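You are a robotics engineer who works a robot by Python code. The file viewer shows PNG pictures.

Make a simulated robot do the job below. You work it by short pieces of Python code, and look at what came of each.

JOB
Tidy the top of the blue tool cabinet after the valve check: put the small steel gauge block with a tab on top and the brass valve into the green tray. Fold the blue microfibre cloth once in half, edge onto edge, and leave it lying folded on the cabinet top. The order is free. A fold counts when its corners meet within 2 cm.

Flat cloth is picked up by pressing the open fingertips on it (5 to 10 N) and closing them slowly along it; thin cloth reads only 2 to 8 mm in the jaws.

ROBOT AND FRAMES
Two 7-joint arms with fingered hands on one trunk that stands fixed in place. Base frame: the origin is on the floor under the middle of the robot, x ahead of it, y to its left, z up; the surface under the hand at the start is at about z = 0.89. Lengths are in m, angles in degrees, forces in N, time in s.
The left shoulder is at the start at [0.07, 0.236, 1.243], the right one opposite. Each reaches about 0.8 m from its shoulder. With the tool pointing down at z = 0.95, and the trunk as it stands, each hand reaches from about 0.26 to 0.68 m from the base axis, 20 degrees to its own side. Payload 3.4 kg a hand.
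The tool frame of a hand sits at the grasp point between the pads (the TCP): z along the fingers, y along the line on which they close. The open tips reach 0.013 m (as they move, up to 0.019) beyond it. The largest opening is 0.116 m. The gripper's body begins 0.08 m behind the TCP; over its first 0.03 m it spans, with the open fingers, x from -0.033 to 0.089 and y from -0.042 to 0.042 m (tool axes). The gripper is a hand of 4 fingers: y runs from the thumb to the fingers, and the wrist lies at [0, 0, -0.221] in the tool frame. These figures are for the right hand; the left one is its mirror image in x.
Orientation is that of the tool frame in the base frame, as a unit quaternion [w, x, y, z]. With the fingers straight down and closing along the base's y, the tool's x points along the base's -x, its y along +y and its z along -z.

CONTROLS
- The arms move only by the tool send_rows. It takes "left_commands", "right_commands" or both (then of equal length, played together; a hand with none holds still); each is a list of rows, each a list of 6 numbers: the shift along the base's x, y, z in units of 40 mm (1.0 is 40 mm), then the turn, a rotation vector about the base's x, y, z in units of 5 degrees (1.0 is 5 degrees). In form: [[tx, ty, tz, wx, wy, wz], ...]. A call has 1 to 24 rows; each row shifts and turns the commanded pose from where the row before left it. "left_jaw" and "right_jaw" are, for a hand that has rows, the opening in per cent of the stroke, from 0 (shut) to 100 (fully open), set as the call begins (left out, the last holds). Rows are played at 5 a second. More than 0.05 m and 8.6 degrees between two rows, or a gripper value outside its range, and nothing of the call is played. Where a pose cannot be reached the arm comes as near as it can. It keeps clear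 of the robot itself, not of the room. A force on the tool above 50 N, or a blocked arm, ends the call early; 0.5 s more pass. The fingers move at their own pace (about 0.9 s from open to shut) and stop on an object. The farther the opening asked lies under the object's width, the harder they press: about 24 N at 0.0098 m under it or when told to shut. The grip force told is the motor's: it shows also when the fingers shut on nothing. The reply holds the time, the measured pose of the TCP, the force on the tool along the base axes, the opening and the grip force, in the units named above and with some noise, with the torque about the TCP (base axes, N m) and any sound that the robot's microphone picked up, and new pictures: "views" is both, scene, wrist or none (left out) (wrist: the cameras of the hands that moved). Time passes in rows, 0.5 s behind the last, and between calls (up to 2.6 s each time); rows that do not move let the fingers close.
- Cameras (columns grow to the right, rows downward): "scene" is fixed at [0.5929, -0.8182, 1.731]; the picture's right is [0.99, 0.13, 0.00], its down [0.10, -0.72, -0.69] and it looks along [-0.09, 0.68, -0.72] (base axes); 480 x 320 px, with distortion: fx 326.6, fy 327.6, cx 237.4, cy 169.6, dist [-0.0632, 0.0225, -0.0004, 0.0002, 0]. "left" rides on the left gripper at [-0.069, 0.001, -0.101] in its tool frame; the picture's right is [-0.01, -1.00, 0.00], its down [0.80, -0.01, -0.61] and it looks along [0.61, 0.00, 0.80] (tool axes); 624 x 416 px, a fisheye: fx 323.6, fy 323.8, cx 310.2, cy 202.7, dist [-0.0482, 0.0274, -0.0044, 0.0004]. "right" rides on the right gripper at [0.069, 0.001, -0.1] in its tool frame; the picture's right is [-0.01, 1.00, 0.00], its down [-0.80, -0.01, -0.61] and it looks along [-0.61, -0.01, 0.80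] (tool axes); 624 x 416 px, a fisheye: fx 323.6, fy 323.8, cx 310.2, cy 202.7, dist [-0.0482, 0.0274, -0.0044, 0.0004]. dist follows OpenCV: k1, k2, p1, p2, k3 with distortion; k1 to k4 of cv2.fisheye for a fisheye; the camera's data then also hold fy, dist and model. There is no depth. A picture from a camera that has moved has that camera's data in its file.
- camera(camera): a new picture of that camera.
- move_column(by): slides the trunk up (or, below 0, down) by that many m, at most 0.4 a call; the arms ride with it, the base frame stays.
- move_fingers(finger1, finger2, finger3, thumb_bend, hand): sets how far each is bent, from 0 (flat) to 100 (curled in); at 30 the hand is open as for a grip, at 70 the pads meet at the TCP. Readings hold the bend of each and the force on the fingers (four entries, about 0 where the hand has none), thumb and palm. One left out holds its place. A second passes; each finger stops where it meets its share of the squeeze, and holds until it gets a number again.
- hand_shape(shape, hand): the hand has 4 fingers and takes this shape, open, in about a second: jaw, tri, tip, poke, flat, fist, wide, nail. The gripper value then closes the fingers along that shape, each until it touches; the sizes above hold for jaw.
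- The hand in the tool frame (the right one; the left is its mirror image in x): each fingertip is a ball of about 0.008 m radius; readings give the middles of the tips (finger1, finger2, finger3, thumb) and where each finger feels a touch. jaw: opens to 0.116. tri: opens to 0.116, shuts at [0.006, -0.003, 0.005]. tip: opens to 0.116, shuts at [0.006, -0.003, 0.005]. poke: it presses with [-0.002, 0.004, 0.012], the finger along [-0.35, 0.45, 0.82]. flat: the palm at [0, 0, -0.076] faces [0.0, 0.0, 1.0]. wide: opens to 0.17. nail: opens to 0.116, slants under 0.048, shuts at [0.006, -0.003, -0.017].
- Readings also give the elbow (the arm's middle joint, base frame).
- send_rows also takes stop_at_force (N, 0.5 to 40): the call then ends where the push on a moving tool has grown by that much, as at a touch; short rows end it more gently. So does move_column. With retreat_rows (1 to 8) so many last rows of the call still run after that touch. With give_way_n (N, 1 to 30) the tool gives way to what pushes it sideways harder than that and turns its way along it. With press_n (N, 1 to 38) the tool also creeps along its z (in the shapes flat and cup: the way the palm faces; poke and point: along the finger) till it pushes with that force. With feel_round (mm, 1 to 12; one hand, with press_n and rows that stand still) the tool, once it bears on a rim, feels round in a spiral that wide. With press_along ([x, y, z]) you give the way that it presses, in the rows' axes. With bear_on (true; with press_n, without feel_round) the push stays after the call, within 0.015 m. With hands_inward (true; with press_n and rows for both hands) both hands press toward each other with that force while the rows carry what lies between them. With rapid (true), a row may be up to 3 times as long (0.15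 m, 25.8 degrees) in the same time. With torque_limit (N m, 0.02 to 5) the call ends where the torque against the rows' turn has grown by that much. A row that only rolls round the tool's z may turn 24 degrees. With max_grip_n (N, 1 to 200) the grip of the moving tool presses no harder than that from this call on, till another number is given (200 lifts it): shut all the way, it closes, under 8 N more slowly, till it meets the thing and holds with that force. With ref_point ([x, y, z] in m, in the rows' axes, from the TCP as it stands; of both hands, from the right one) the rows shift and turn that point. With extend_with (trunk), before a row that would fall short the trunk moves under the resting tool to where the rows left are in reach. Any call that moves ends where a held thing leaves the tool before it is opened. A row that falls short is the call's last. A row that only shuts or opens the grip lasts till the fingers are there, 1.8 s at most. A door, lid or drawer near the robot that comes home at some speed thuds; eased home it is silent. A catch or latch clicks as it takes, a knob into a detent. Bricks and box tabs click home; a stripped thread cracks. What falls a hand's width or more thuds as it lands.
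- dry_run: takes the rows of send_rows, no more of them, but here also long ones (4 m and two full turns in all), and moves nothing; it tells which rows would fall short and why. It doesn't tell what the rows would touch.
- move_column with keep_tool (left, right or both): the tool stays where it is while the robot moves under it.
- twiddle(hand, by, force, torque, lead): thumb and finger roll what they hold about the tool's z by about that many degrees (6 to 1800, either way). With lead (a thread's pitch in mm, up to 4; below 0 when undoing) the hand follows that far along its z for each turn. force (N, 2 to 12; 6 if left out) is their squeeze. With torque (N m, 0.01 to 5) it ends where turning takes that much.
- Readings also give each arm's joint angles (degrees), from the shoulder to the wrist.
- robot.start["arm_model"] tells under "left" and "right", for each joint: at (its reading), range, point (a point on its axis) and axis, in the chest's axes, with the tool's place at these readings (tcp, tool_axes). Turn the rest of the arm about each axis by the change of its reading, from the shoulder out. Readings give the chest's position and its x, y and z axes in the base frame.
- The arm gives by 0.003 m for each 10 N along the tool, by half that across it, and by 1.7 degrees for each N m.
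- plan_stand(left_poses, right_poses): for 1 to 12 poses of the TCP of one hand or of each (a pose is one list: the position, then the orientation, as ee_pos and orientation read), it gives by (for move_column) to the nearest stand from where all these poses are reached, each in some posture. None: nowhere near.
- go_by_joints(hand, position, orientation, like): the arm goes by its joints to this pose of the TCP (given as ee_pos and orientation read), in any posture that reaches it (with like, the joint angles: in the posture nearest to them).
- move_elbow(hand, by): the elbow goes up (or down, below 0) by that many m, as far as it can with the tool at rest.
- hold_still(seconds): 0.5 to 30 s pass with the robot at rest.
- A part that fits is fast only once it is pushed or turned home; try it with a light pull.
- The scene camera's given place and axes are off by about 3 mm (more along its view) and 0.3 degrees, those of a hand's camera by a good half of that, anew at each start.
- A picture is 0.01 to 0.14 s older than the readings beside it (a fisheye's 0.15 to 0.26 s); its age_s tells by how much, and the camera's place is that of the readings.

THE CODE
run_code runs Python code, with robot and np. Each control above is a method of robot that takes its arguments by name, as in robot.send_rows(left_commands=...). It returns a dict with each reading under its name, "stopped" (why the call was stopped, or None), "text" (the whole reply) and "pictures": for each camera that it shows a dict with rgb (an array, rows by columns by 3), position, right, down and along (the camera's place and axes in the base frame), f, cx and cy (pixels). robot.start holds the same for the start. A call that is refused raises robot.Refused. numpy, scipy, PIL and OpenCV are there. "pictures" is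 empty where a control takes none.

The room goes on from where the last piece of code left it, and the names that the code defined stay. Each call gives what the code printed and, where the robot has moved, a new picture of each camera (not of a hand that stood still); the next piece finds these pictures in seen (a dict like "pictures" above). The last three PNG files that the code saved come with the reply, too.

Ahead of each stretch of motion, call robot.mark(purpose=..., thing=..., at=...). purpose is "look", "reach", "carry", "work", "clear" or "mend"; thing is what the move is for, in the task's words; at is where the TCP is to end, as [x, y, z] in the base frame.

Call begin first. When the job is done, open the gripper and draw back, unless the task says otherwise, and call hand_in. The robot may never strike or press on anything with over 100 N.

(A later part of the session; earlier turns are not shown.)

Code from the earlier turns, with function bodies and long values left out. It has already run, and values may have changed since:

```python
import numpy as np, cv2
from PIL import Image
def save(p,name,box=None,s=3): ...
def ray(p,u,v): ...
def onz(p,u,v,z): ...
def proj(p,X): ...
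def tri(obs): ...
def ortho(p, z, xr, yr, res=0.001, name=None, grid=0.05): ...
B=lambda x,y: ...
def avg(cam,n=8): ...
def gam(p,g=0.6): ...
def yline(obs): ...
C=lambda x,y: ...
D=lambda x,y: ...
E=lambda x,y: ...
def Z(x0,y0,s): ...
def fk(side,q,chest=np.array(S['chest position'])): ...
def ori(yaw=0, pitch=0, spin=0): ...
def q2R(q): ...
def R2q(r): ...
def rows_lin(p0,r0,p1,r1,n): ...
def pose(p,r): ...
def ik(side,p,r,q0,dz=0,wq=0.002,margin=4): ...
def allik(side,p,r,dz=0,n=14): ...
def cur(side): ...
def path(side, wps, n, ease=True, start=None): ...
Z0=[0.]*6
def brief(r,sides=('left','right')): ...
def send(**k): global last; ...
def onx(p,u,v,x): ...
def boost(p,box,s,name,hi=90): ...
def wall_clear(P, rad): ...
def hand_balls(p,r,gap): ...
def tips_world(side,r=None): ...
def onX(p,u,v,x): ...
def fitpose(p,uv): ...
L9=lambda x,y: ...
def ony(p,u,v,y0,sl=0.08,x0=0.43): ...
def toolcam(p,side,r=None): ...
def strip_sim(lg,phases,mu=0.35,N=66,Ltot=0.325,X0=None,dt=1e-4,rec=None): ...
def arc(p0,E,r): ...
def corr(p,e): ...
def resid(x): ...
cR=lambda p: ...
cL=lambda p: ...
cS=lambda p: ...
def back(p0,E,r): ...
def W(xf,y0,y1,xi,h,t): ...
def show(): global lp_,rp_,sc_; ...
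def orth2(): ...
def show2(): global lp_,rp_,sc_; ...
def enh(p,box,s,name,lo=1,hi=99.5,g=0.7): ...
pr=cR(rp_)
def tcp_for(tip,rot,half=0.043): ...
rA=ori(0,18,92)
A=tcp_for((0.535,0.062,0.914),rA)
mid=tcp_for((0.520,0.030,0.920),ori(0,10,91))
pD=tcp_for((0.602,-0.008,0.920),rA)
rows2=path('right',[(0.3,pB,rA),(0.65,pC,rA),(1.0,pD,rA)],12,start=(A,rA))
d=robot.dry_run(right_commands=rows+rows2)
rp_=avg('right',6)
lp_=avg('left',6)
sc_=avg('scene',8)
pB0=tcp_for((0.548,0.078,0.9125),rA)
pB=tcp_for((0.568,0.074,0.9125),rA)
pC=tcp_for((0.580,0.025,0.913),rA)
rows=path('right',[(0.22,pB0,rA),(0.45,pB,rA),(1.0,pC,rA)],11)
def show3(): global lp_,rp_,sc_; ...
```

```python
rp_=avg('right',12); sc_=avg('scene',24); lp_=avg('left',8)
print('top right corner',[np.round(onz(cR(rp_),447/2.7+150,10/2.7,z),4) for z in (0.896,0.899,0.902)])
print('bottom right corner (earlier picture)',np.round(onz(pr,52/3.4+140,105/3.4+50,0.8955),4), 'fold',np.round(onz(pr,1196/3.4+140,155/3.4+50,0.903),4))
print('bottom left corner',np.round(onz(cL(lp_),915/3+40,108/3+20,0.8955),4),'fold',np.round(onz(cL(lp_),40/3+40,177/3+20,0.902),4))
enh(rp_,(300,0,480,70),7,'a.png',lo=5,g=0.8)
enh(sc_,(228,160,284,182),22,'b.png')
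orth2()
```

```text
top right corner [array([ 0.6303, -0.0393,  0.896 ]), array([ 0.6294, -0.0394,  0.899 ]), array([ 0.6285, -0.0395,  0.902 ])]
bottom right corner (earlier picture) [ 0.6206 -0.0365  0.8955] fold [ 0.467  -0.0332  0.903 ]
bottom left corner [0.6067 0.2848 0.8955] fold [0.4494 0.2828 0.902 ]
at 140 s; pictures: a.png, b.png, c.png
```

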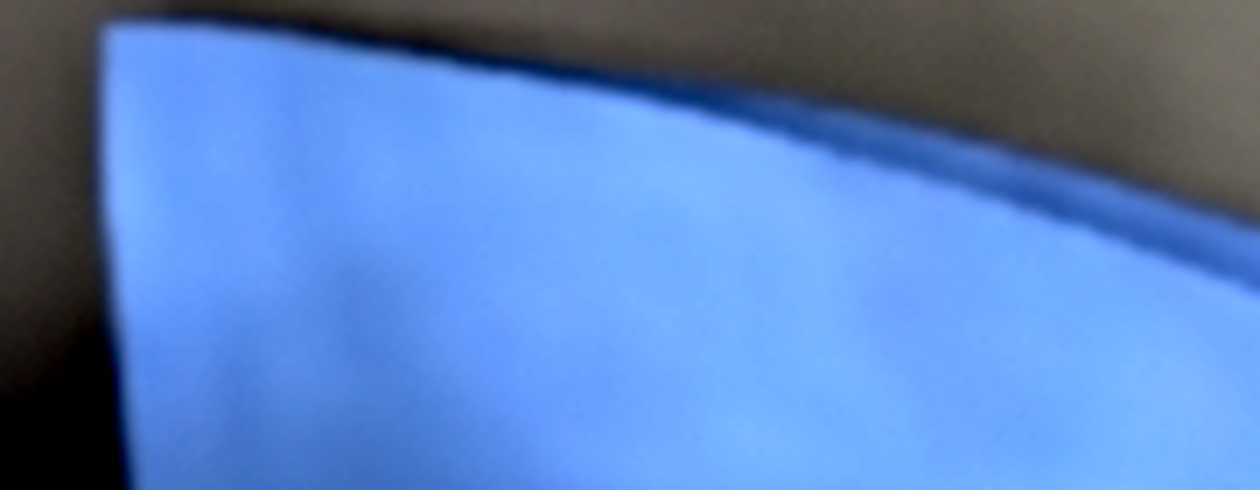

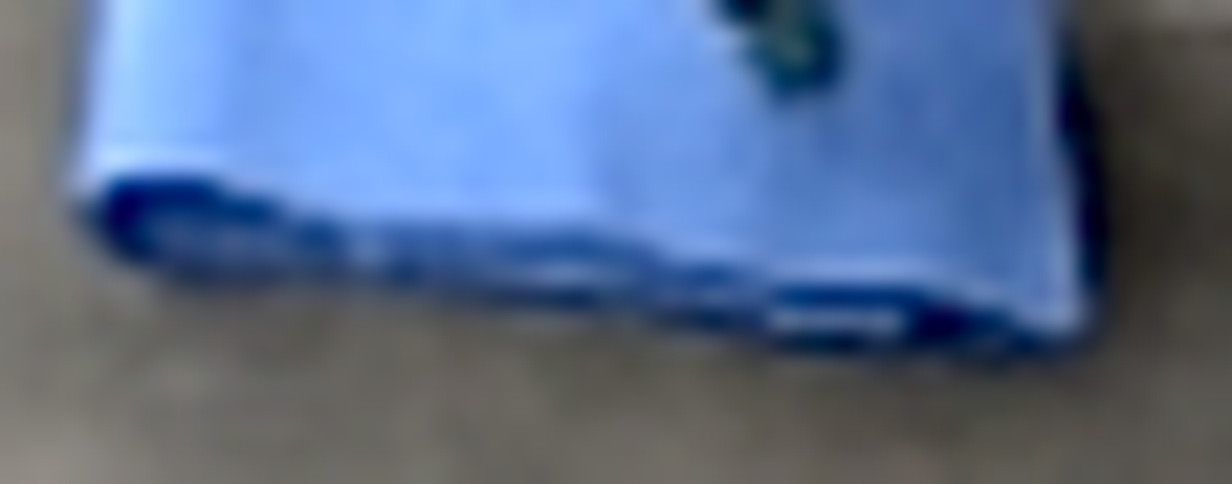

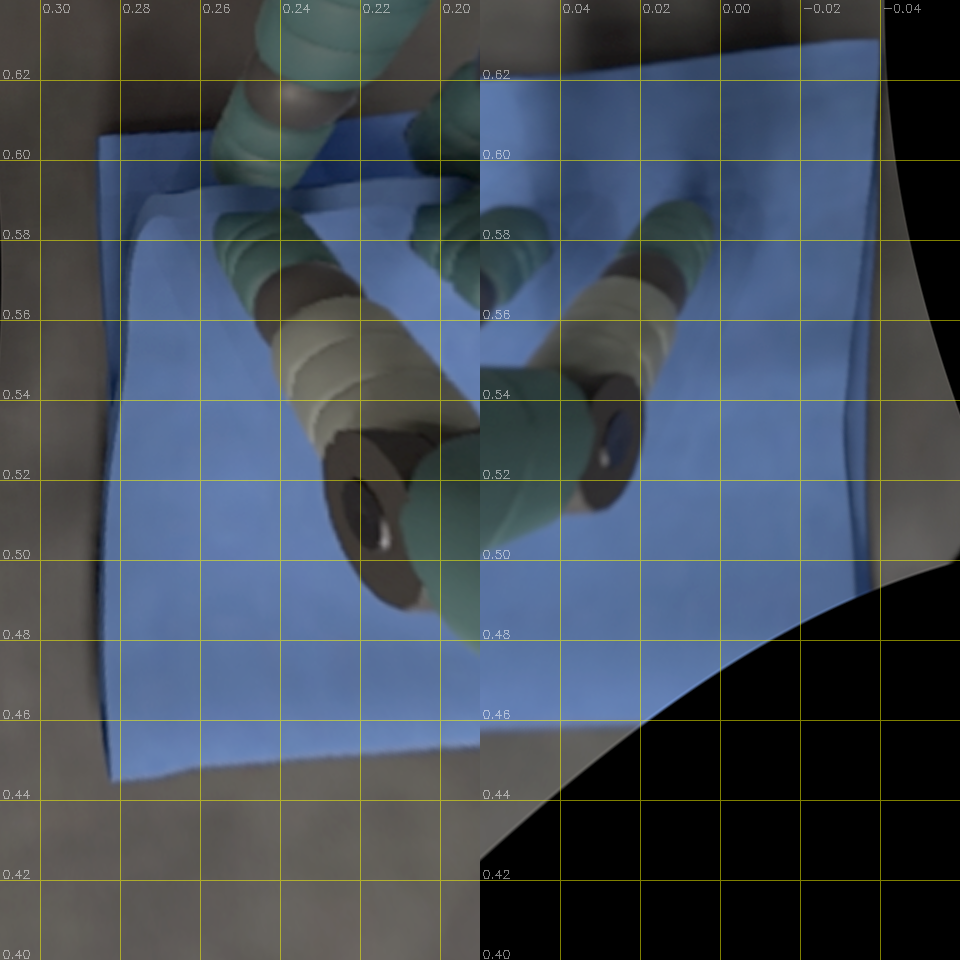

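```python
robot.mark(purpose='work',thing='blue microfibre cloth: lay the edge onto the far edge',at=[0.593,0.245,0.922])
rl=path('left',[(1.0,np.array([0.593,0.245,0.922]),ori(93))],7)
rr=path('right',[(0.35,np.array([0.612,0.018,0.962]),ori(0,16,92)),(1.0,np.array([0.56,-0.05,1.01]),ori(0,5,90))],7)
send(left_commands=rl+[Z0],right_commands=rr+[Z0])
show3()
```

```text
t 141.8 stopped None
left pos [0.595, 0.2459, 0.9206] q [-0.001, 0.725, -0.689, 0.0] F [-1.0, 0.1, 0.7] gap 0.0001 grip 13.4 ff [0.0, 0.0, 0.1, 0.1, 0.1, 0.1] 
   j [98.1, 33.9, -92.6, 62.7, -85.2, 94.6, 31.7] el [0.3104, 0.3667, 1.1163] 
   tips [[-0.0195, 0.0066, 0.0058], [0.0191, 0.0072, 0.0067], [0.0195, -0.008, 0.0058], [-0.0177, -0.0078, 0.0048]]
right pos [0.5602, -0.0507, 1.0093] q [0.033, -0.706, 0.707, -0.031] F [-0.7, -0.2, -0.1] gap 0.0695 grip 0.0 ff [0.1, 0.0, 0.0, 0.0, 0.0, 0.0] 
   j [106.3, 12.6, -88.0, 63.1, -82.2, 98.5, 51.4] el [0.3315, -0.2684, 1.1625] 
   tips [[0.0194, 0.0426, 0.0046], [-0.0179, 0.0437, 0.005], [-0.0189, -0.0432, 0.0054], [0.0185, -0.0423, 0.005]]
["left joints allow a turn about the tool's z of: [200.0, -140.0]", "right joints allow a turn about the tool's z of: [120.0, -220.0]", 'chest position: [0.0051, 0.0016, 1.0844]']
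at 142 s; pictures: scene, right, left, a.png, b.png, c.png
```

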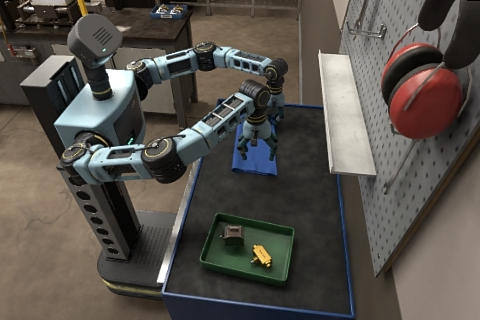

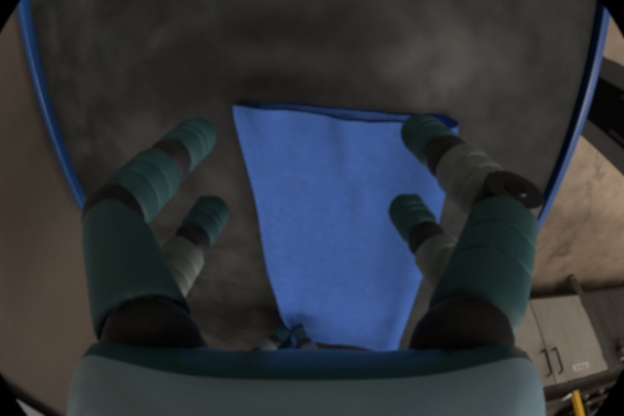

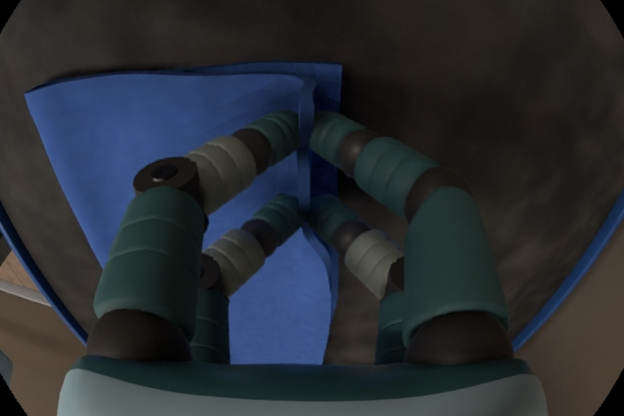

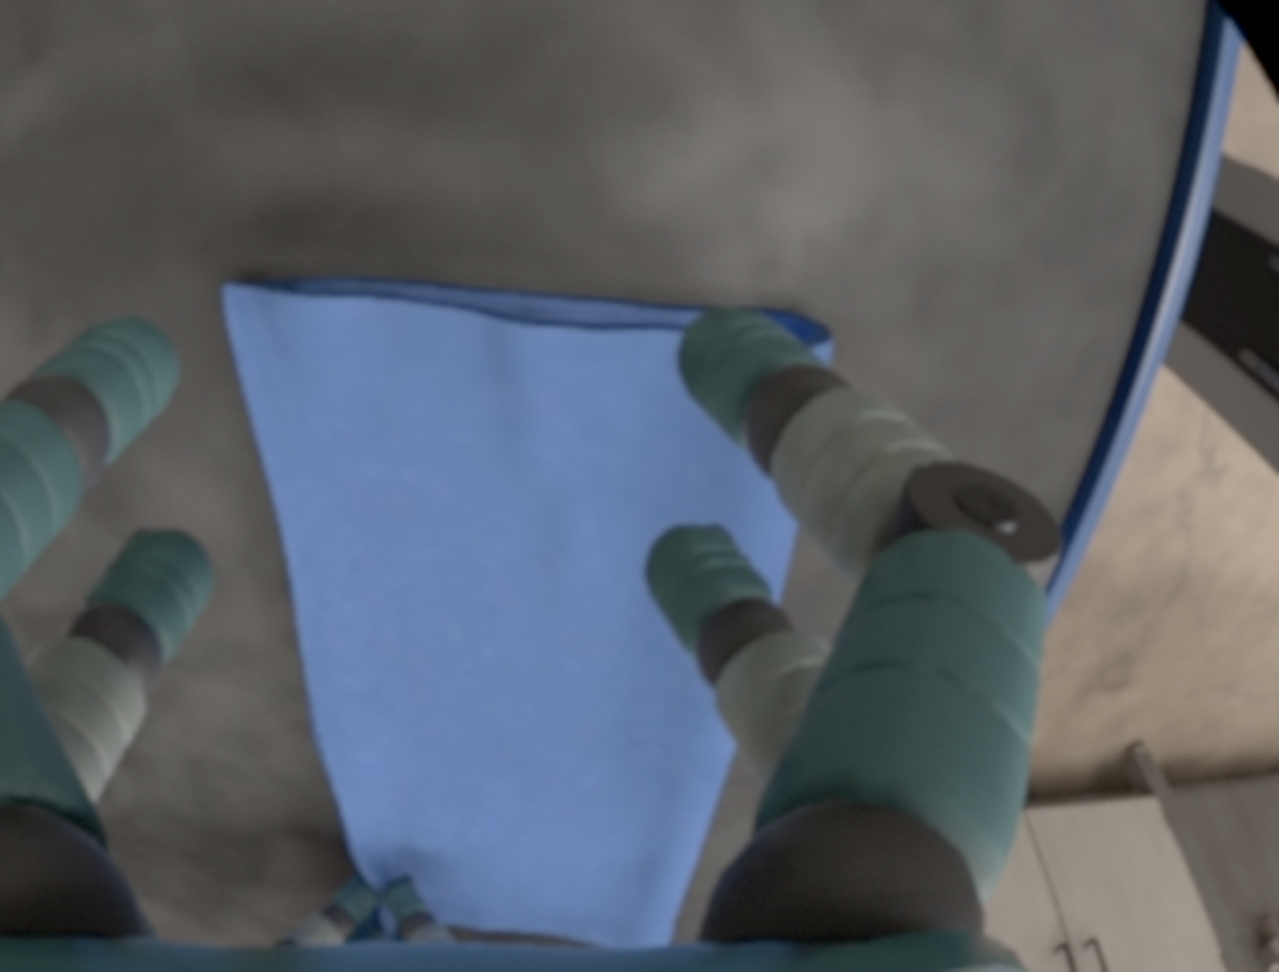

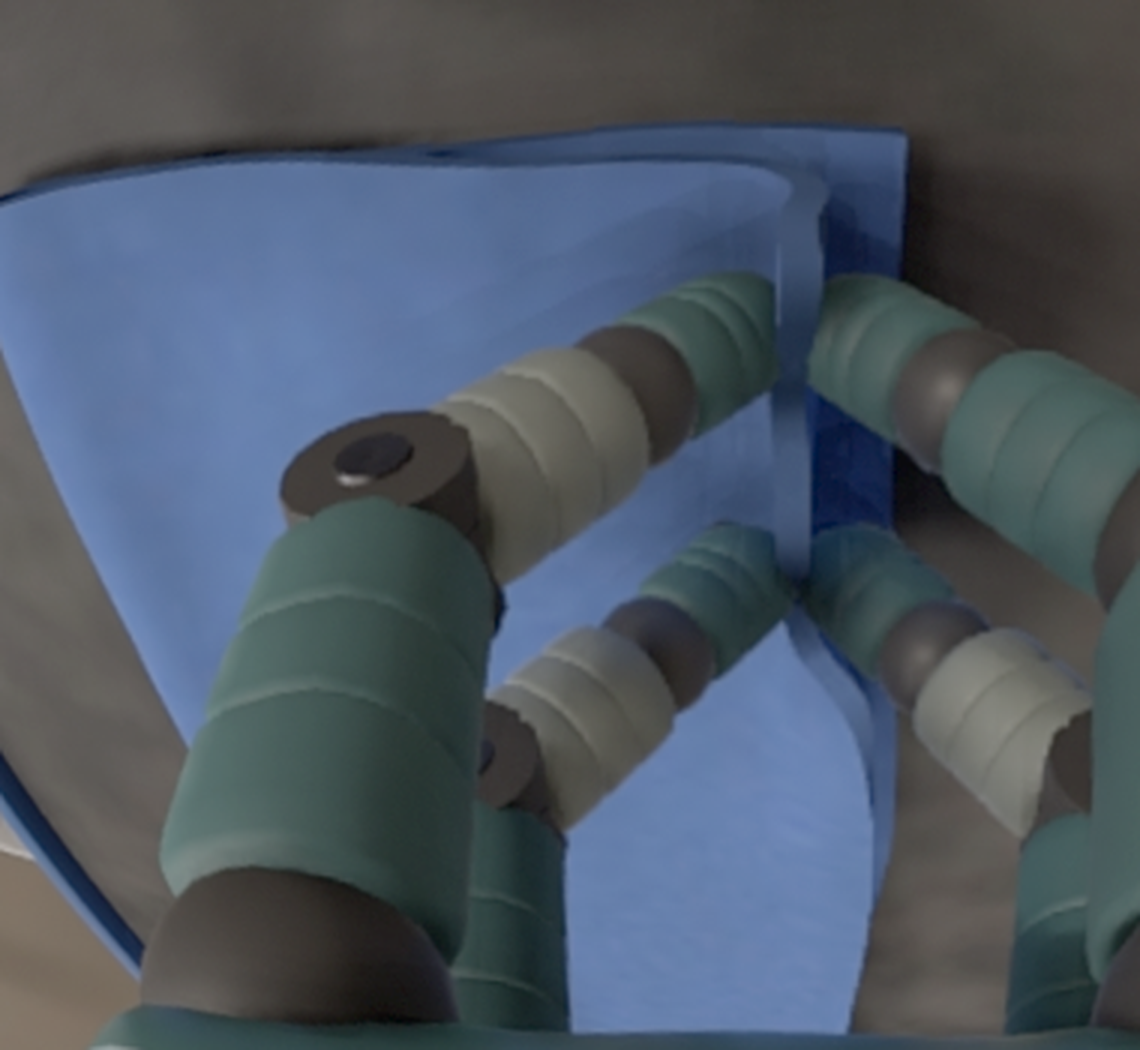

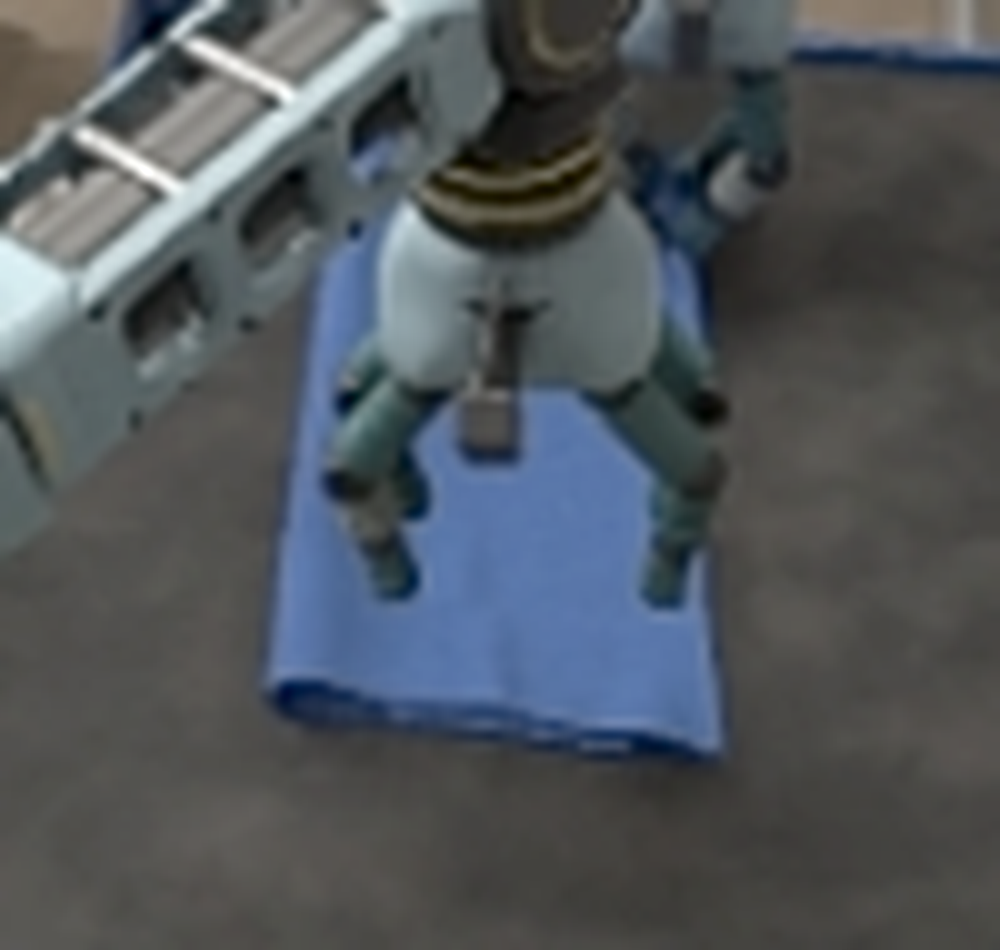

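```python
bl=onz(cL(lp_),907/3+40,135/3+20,0.8955); print('bottom left corner',bl)
robot.mark(purpose='clear',thing='blue microfibre cloth',at=[0.54,0.30,1.01])
rl=path('left',[(0.35,np.array([0.593,0.249,0.955]),ori(93)),(1.0,np.array([0.54,0.30,1.01]),ori(92))],7)
send(left_commands=[Z0,Z0]+rl+[Z0],left_jaw=60)
rp_=avg('right',10); lp_=avg('left',10); sc_=avg('scene',12)
save(gam(rp_,0.6),'a.png',(180,60,500,360),3.5); save(gam(lp_,0.6),'b.png',(140,60,460,370),3.5); save(gam(sc_,0.7),'c.png',(205,100,305,195),10)
```

```text
bottom left corner [0.60619051 0.2836423  0.8955    ]
t 145.1 stopped None
left pos [0.5388, 0.3003, 1.0118] q [-0.001, 0.72, -0.694, -0.002] F [-0.9, -0.2, 0.3] gap 0.0685 grip 0.0 ff [0.0, 0.0, 0.0, 0.0, 0.0, 0.0] 
   j [107.2, 46.9, -88.9, 75.1, -82.3, 106.2, 31.3] el [0.2691, 0.4169, 1.1482] 
   tips [[-0.019, 0.0423, 0.0048], [0.019, 0.043, 0.0045], [0.0184, -0.0426, 0.0047], [-0.0182, -0.0434, 0.004]]
["left joints allow a turn about the tool's z of: [200.0, -140.0]", 'chest position: [0.005, 0.002, 1.0843]']
at 145 s; pictures: scene, left, a.png, b.png, c.png
```

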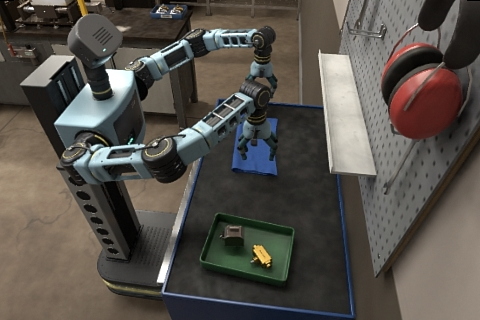

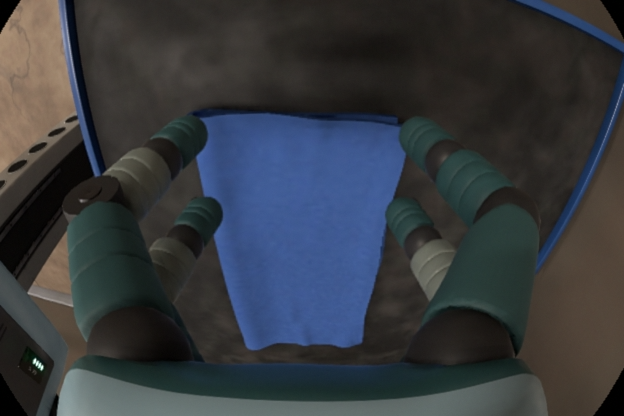

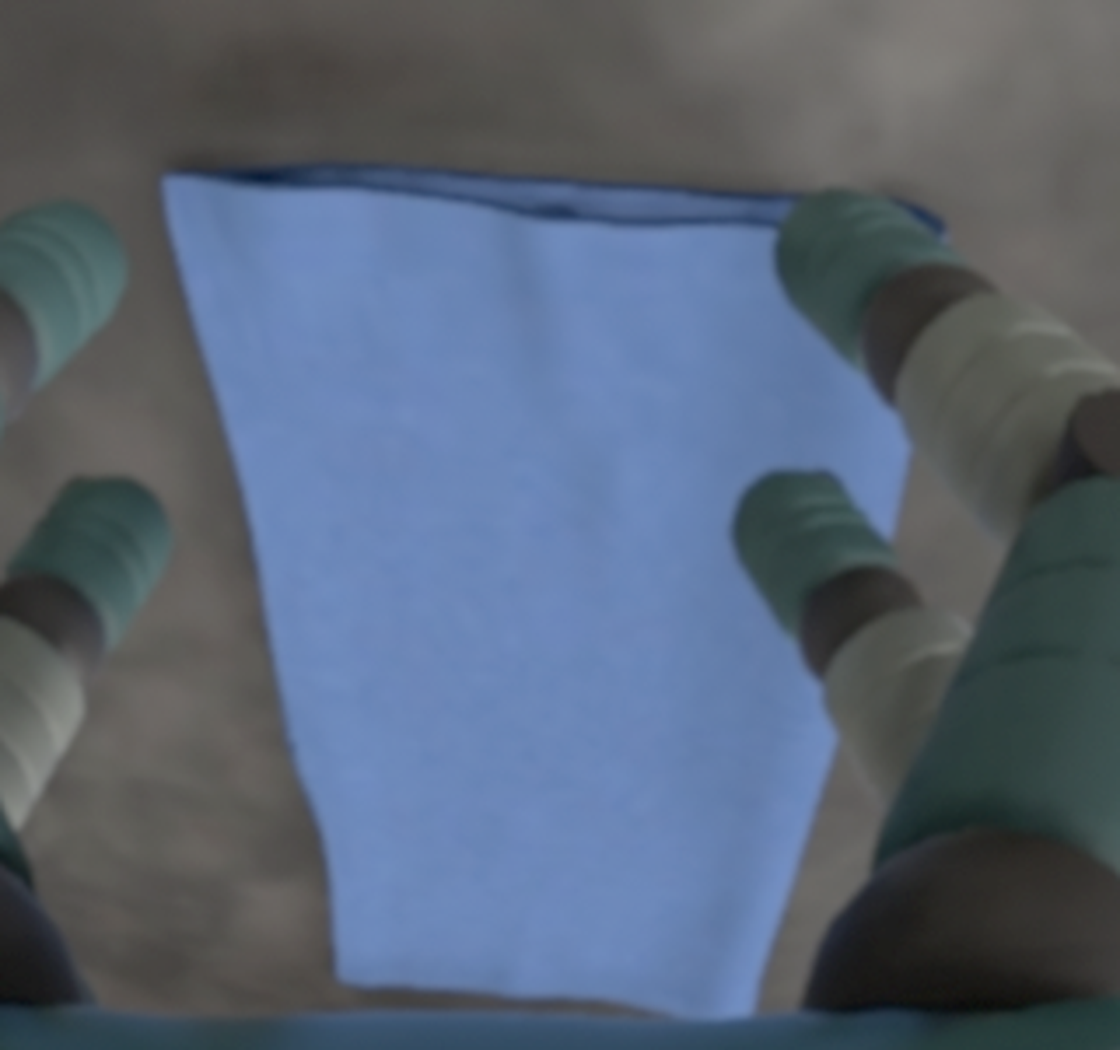

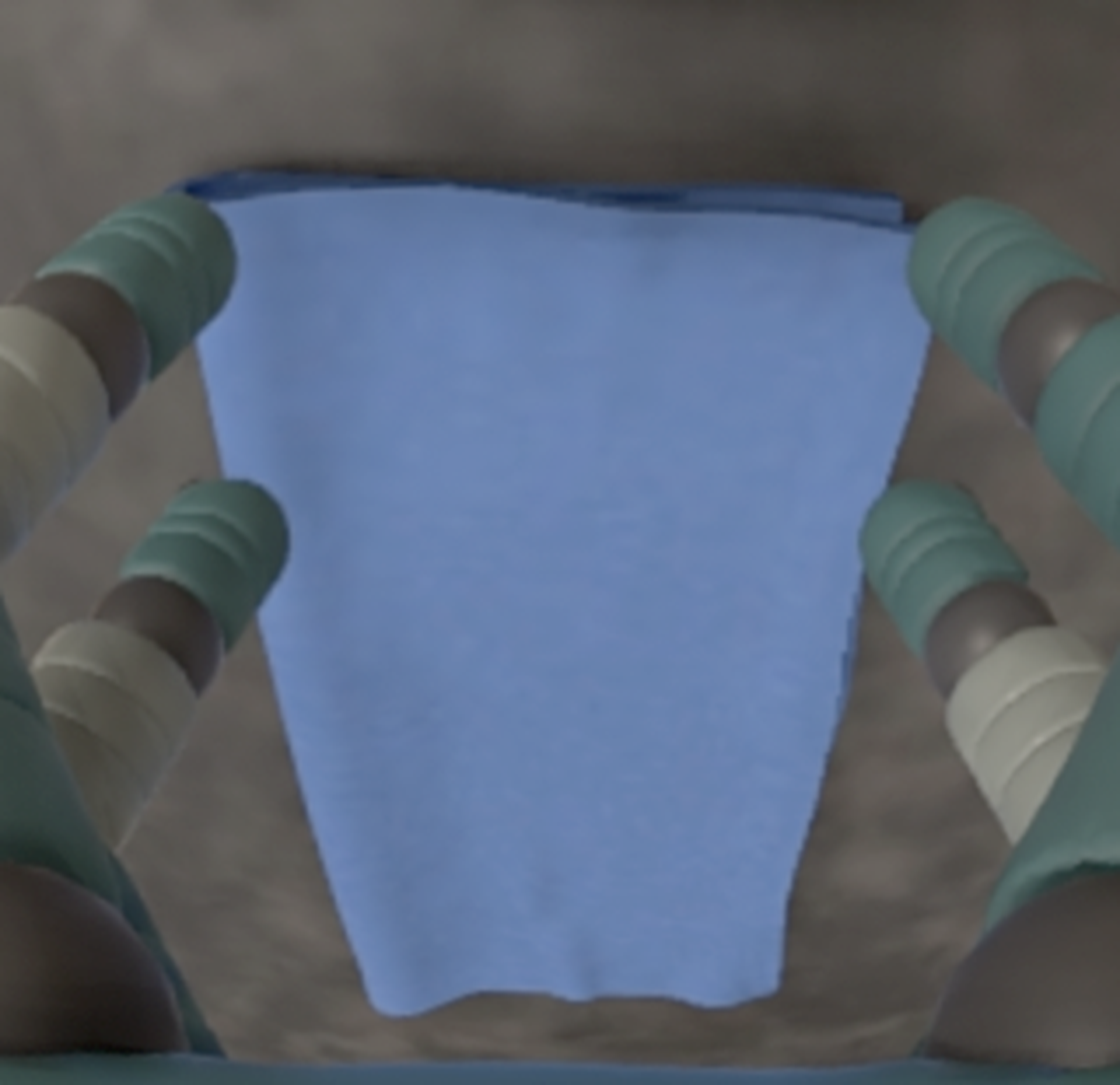

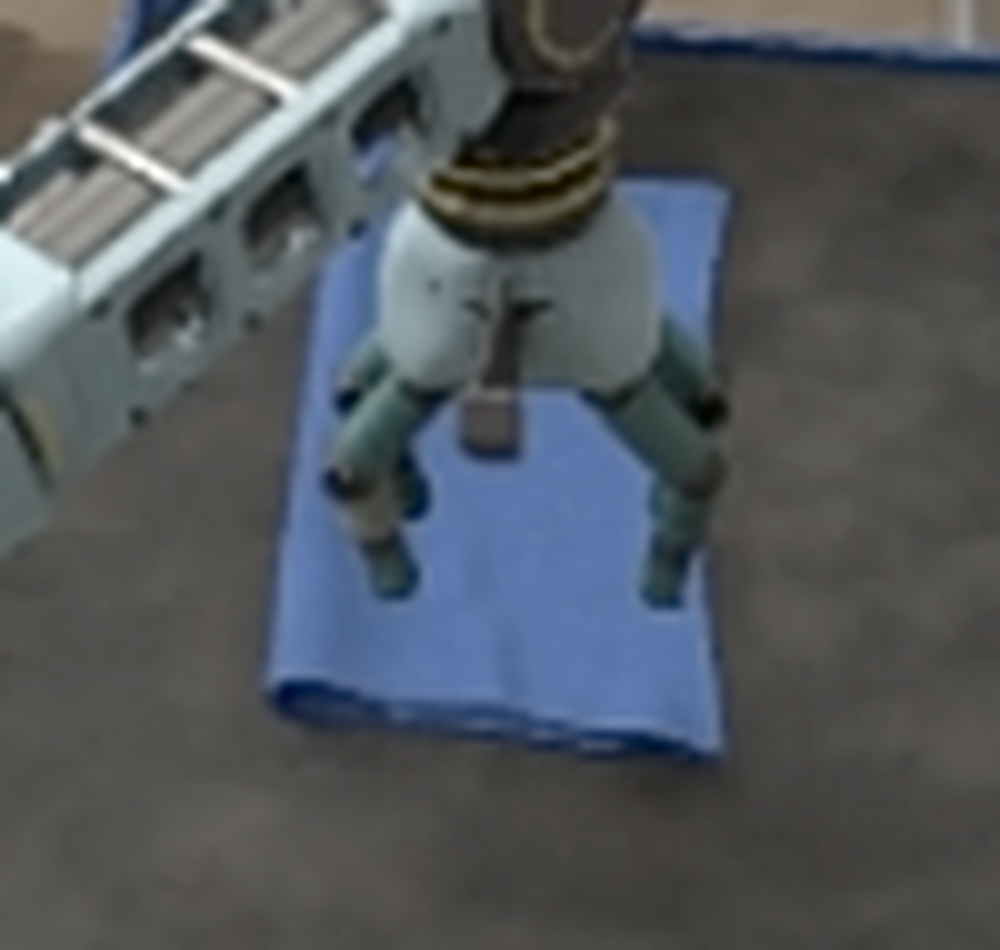

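```python
rp_=avg('right',20); lp_=avg('left',20); sc_=avg('scene',24)
PR,PL,PS=cR(rp_),cL(lp_),cS(sc_)
print('bottom left',np.round(onz(PL,903/3.5+140,196/3.5+60,0.8955),4))
for z in (0.896,0.899,0.902):
    print(z,'top left by right cam',np.round(onz(PR,338/3.5+180,978/3.5+60,z),4),'scene',np.round(onz(PS,732/10+205,188/10+100,z),4),
      'top right by right',np.round(onz(PR,162/3.5+180,175/3.5+60,z),4),'by left',np.round(onz(PL,780/3.5+140,990/3.5+60,z),4))
ortho(gam(PL,0.65),0.898,(0.56,0.66),(0.20,0.31),0.000125,'a.png',0.01)
ortho(gam(PR,0.65),0.898,(0.56,0.66),(-0.07,0.04),0.000125,'b.png',0.01)
ortho(gam(PR,0.65),0.898,(0.40,0.68),(-0.08,0.32),0.0004,'c.png',0.02)
```

```text
bottom left [0.6063 0.2863 0.8955]
0.896 top left by right cam [0.6202 0.2907 0.896 ] scene [0.6204 0.2871 0.896 ] top right by right [ 0.6307 -0.0366  0.896 ] by left [ 0.631 -0.038  0.896]
0.899 top left by right cam [0.6193 0.2849 0.899 ] scene [0.6203 0.2831 0.899 ] top right by right [ 0.6296 -0.0377  0.899 ] by left [ 0.6297 -0.0323  0.899 ]
0.902 top left by right cam [0.6183 0.2791 0.902 ] scene [0.6202 0.2792 0.902 ] top right by right [ 0.6284 -0.0389  0.902 ] by left [ 0.6284 -0.0267  0.902 ]
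at 145 s; pictures: a.png, b.png, c.png
```

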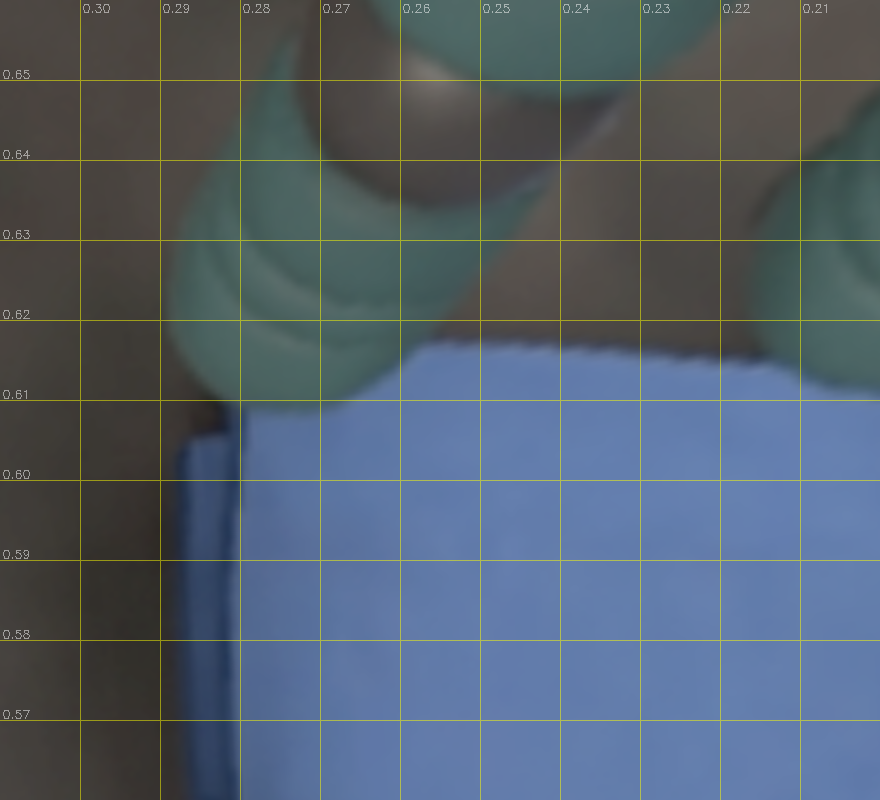

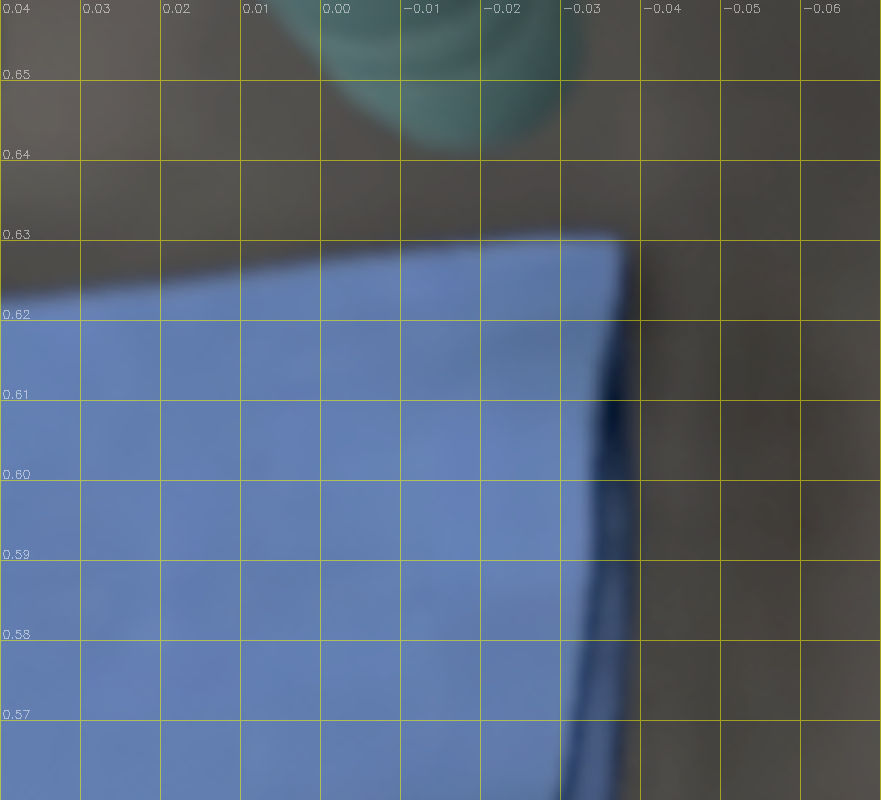

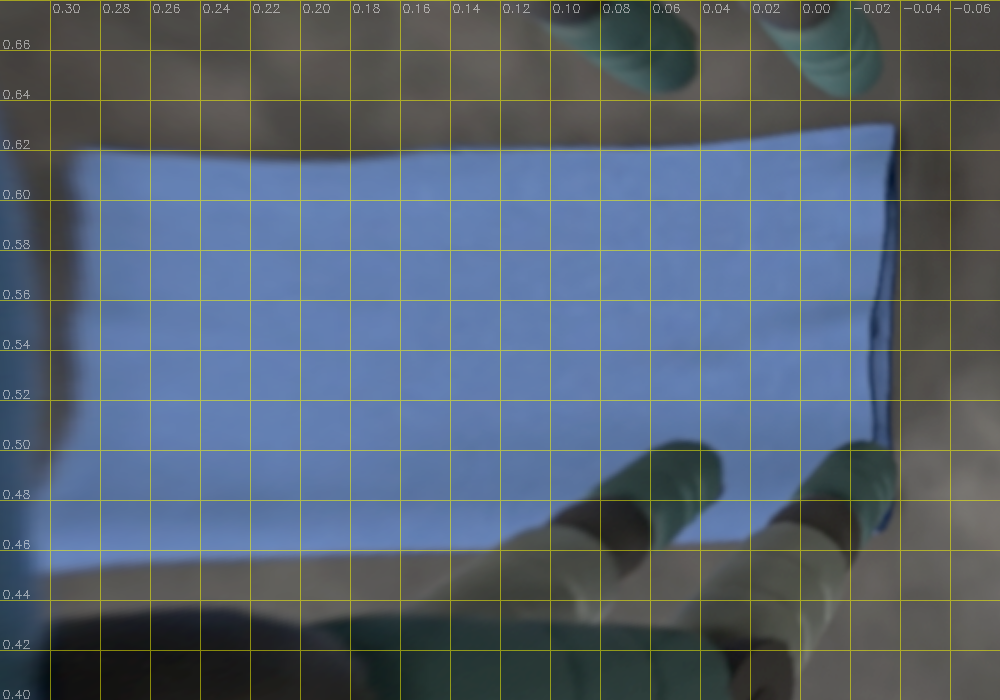

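```python
ims=[robot.camera(camera='right')['pictures']['right']['rgb'].astype(float) for i in range(40)]
m=np.mean(ims,0)
box=(215,92,315,128)
a=m[box[1]:box[3],box[0]:box[2]]
a2=np.clip(a/110,0,1)**0.6*255
Image.fromarray(a2.astype(np.uint8)).resize((1300,468),Image.BICUBIC).save('a.png')
bl_=np.clip((a[...,2]+2)/(a[...,0]+2),0.8,3.5)
Image.fromarray(((np.log(bl_)-np.log(0.8))/(np.log(3.5)-np.log(0.8))*255).astype(np.uint8)).resize((1300,468),Image.BICUBIC).save('b.png')
for P in [(0.6206,-0.0365,0.8955),(0.6206,-0.0365,0.892),(0.6106,-0.0365,0.8955),(0.6305,-0.037,0.897)]:
    q=proj(PR,np.array([P]))[0]; print(P,np.round((q+0.5-box[:2])*13))
sc_=avg('scene',40); enh(sc_,(252,165,284,182),36,'c.png')
for P in [(0.6206,-0.0365,0.8955),(0.6206,-0.0365,0.892),(0.6106,-0.0365,0.8955),(0.6305,-0.037,0.897)]:
    q=proj(PS,np.array([P]))[0]; print(P,np.round((q+0.5-[252,165])*36))
```

```text
(0.6206, -0.0365, 0.8955) [324. 233.]
(0.6206, -0.0365, 0.892) [341. 211.]
(0.6106, -0.0365, 0.8955) [495. 229.]
(0.6305, -0.037, 0.897) [150. 240.]
(0.6206, -0.0365, 0.8955) [817. 399.]
(0.6206, -0.0365, 0.892) [814. 424.]
(0.6106, -0.0365, 0.8955) [714. 390.]
(0.6305, -0.037, 0.897) [921. 402.]
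at 145 s; pictures: a.png, b.png, c.png
```

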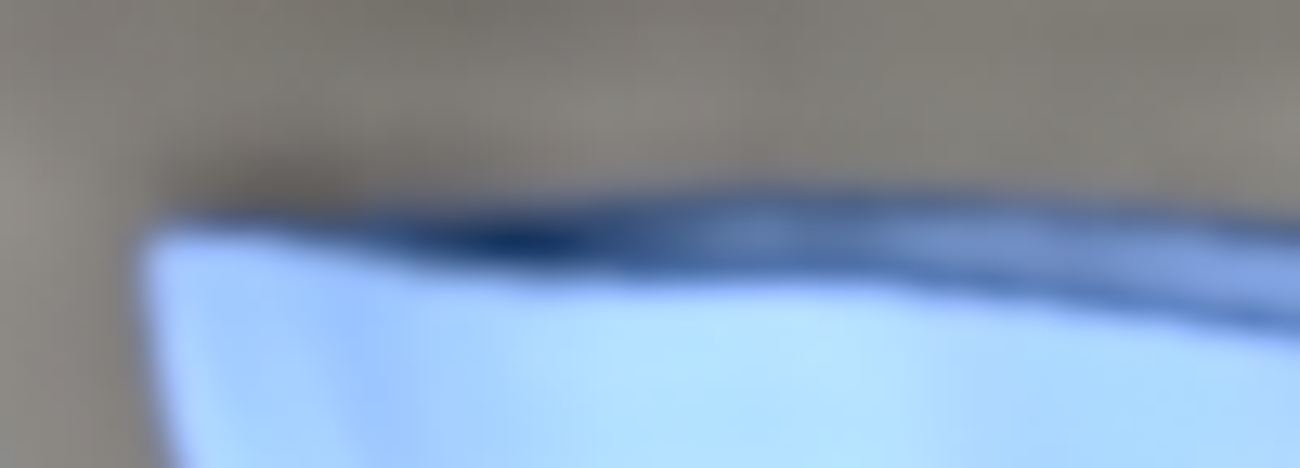

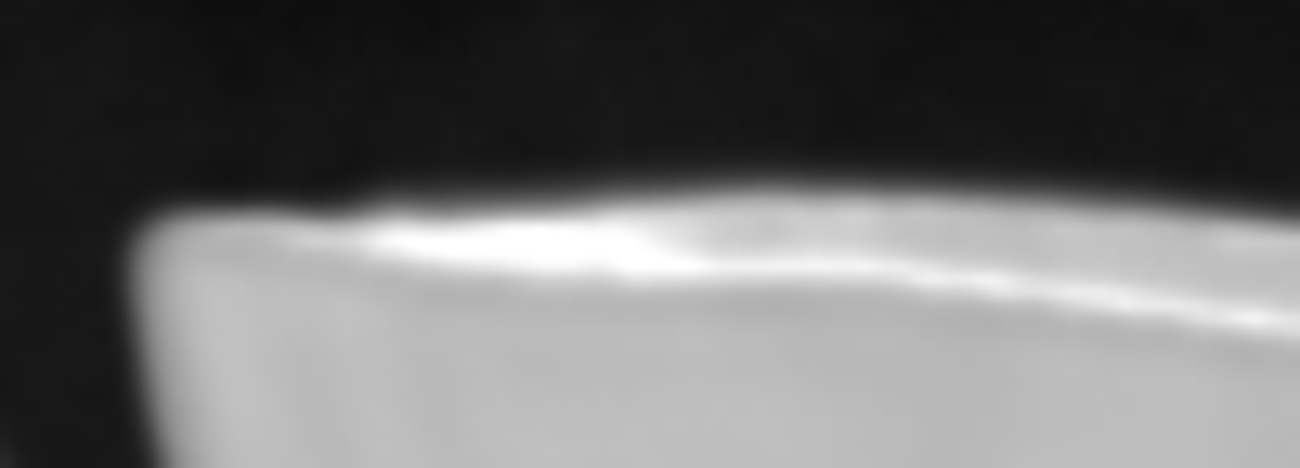

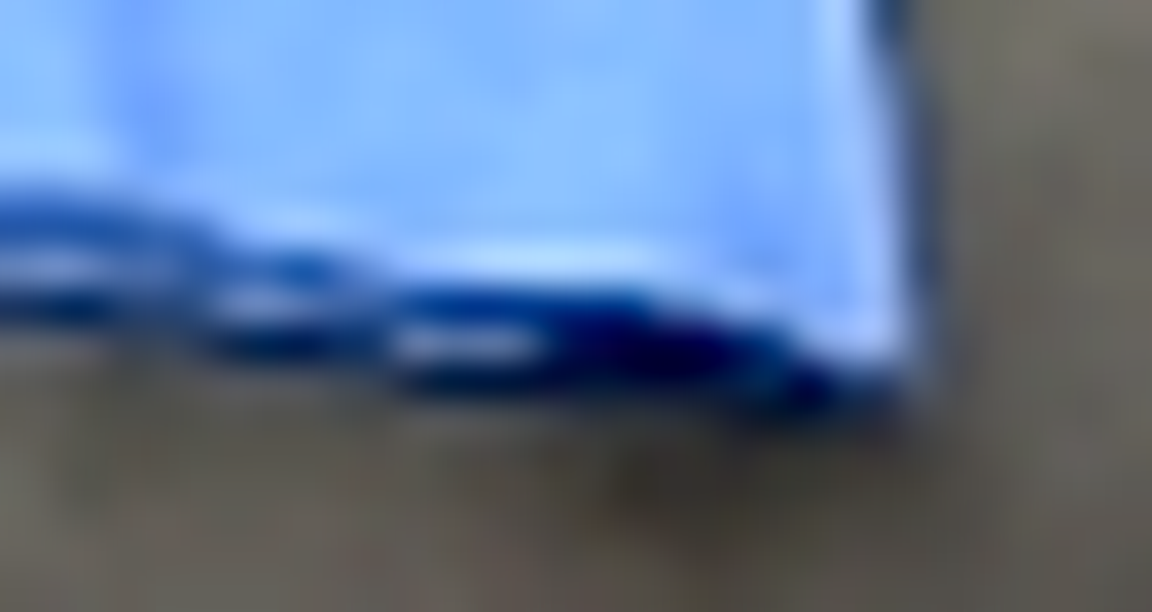

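```python
pl_=np.array([0.44,0.33,1.05]); pr_=np.array([0.44,-0.15,1.05])
rl=path('left',[(1.0,pl_,ori(88))],6); rr=path('right',[(1.0,pr_,ori(0,0,85))],6)
d=robot.dry_run(left_commands=rl,right_commands=rr); print(d['text'][:200])
if d['text'].startswith('every row') or 'short' not in d['text']:
    robot.mark(purpose='clear',thing='both hands away from the folded cloth',at=[float(x) for x in pr_])
    send(left_commands=rl+[Z0],right_commands=rr+[Z0],left_jaw=100,right_jaw=100)
rp_=avg('right',10); lp_=avg('left',10); sc_=avg('scene',16)
save(gam(rp_,0.6),'a.png',(80,60,460,360),3); save(gam(lp_,0.6),'b.png',(180,60,560,370),3); save(gam(sc_,0.75),'c.png',(180,95,350,305),5)
```

```text
every row is in reach
left fingertips at the last pose, as now bent (base frame): [[0.398, 0.35, 1.044], [0.396, 0.312, 1.045], [0.482, 0.309, 1.044], [0.483, 0.346, 1.045]]
right fingertips at the la
t 146.9 stopped None
left pos [0.4394, 0.3298, 1.0503] q [0.001, -0.694, 0.72, 0.001] F [-0.1, -0.4, 0.2] gap 0.115 grip 0.2 ff [0.0, 0.0, 0.0, 0.0, 0.0, 0.0] 
   j [113.7, 64.8, -85.9, 98.3, -75.7, 113.3, 34.6] el [0.2023, 0.4712, 1.1455] 
   tips [[-0.0191, 0.0662, 0.0047], [0.0197, 0.0657, 0.0049], [0.0193, -0.0663, 0.005], [-0.0183, -0.066, 0.0043]]
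right pos [0.442, -0.152, 1.0519] q [0.003, -0.676, 0.737, 0.001] F [-0.3, -0.5, 0.1] gap 0.116 grip 0.0 ff [0.0, 0.1, 0.0, 0.1, 0.1, 0.1] 
   j [114.4, 40.8, -86.6, 98.2, -68.4, 105.6, 65.8] el [0.2732, -0.393, 1.181] 
   tips [[0.0185, 0.0663, 0.0053], [-0.0191, 0.0655, 0.0035], [-0.0191, -0.0662, 0.0045], [0.0182, -0.0674, 0.0043]]
["left joints allow a turn about the tool's z of: [200.0, -140.0]", "right joints allow a turn about the tool's z of: [110.0, -240.0]", 'chest position: [0.0031, 0.0004, 1.0857]']
at 147 s; pictures: scene, right, left, a.png, b.png, c.png
```

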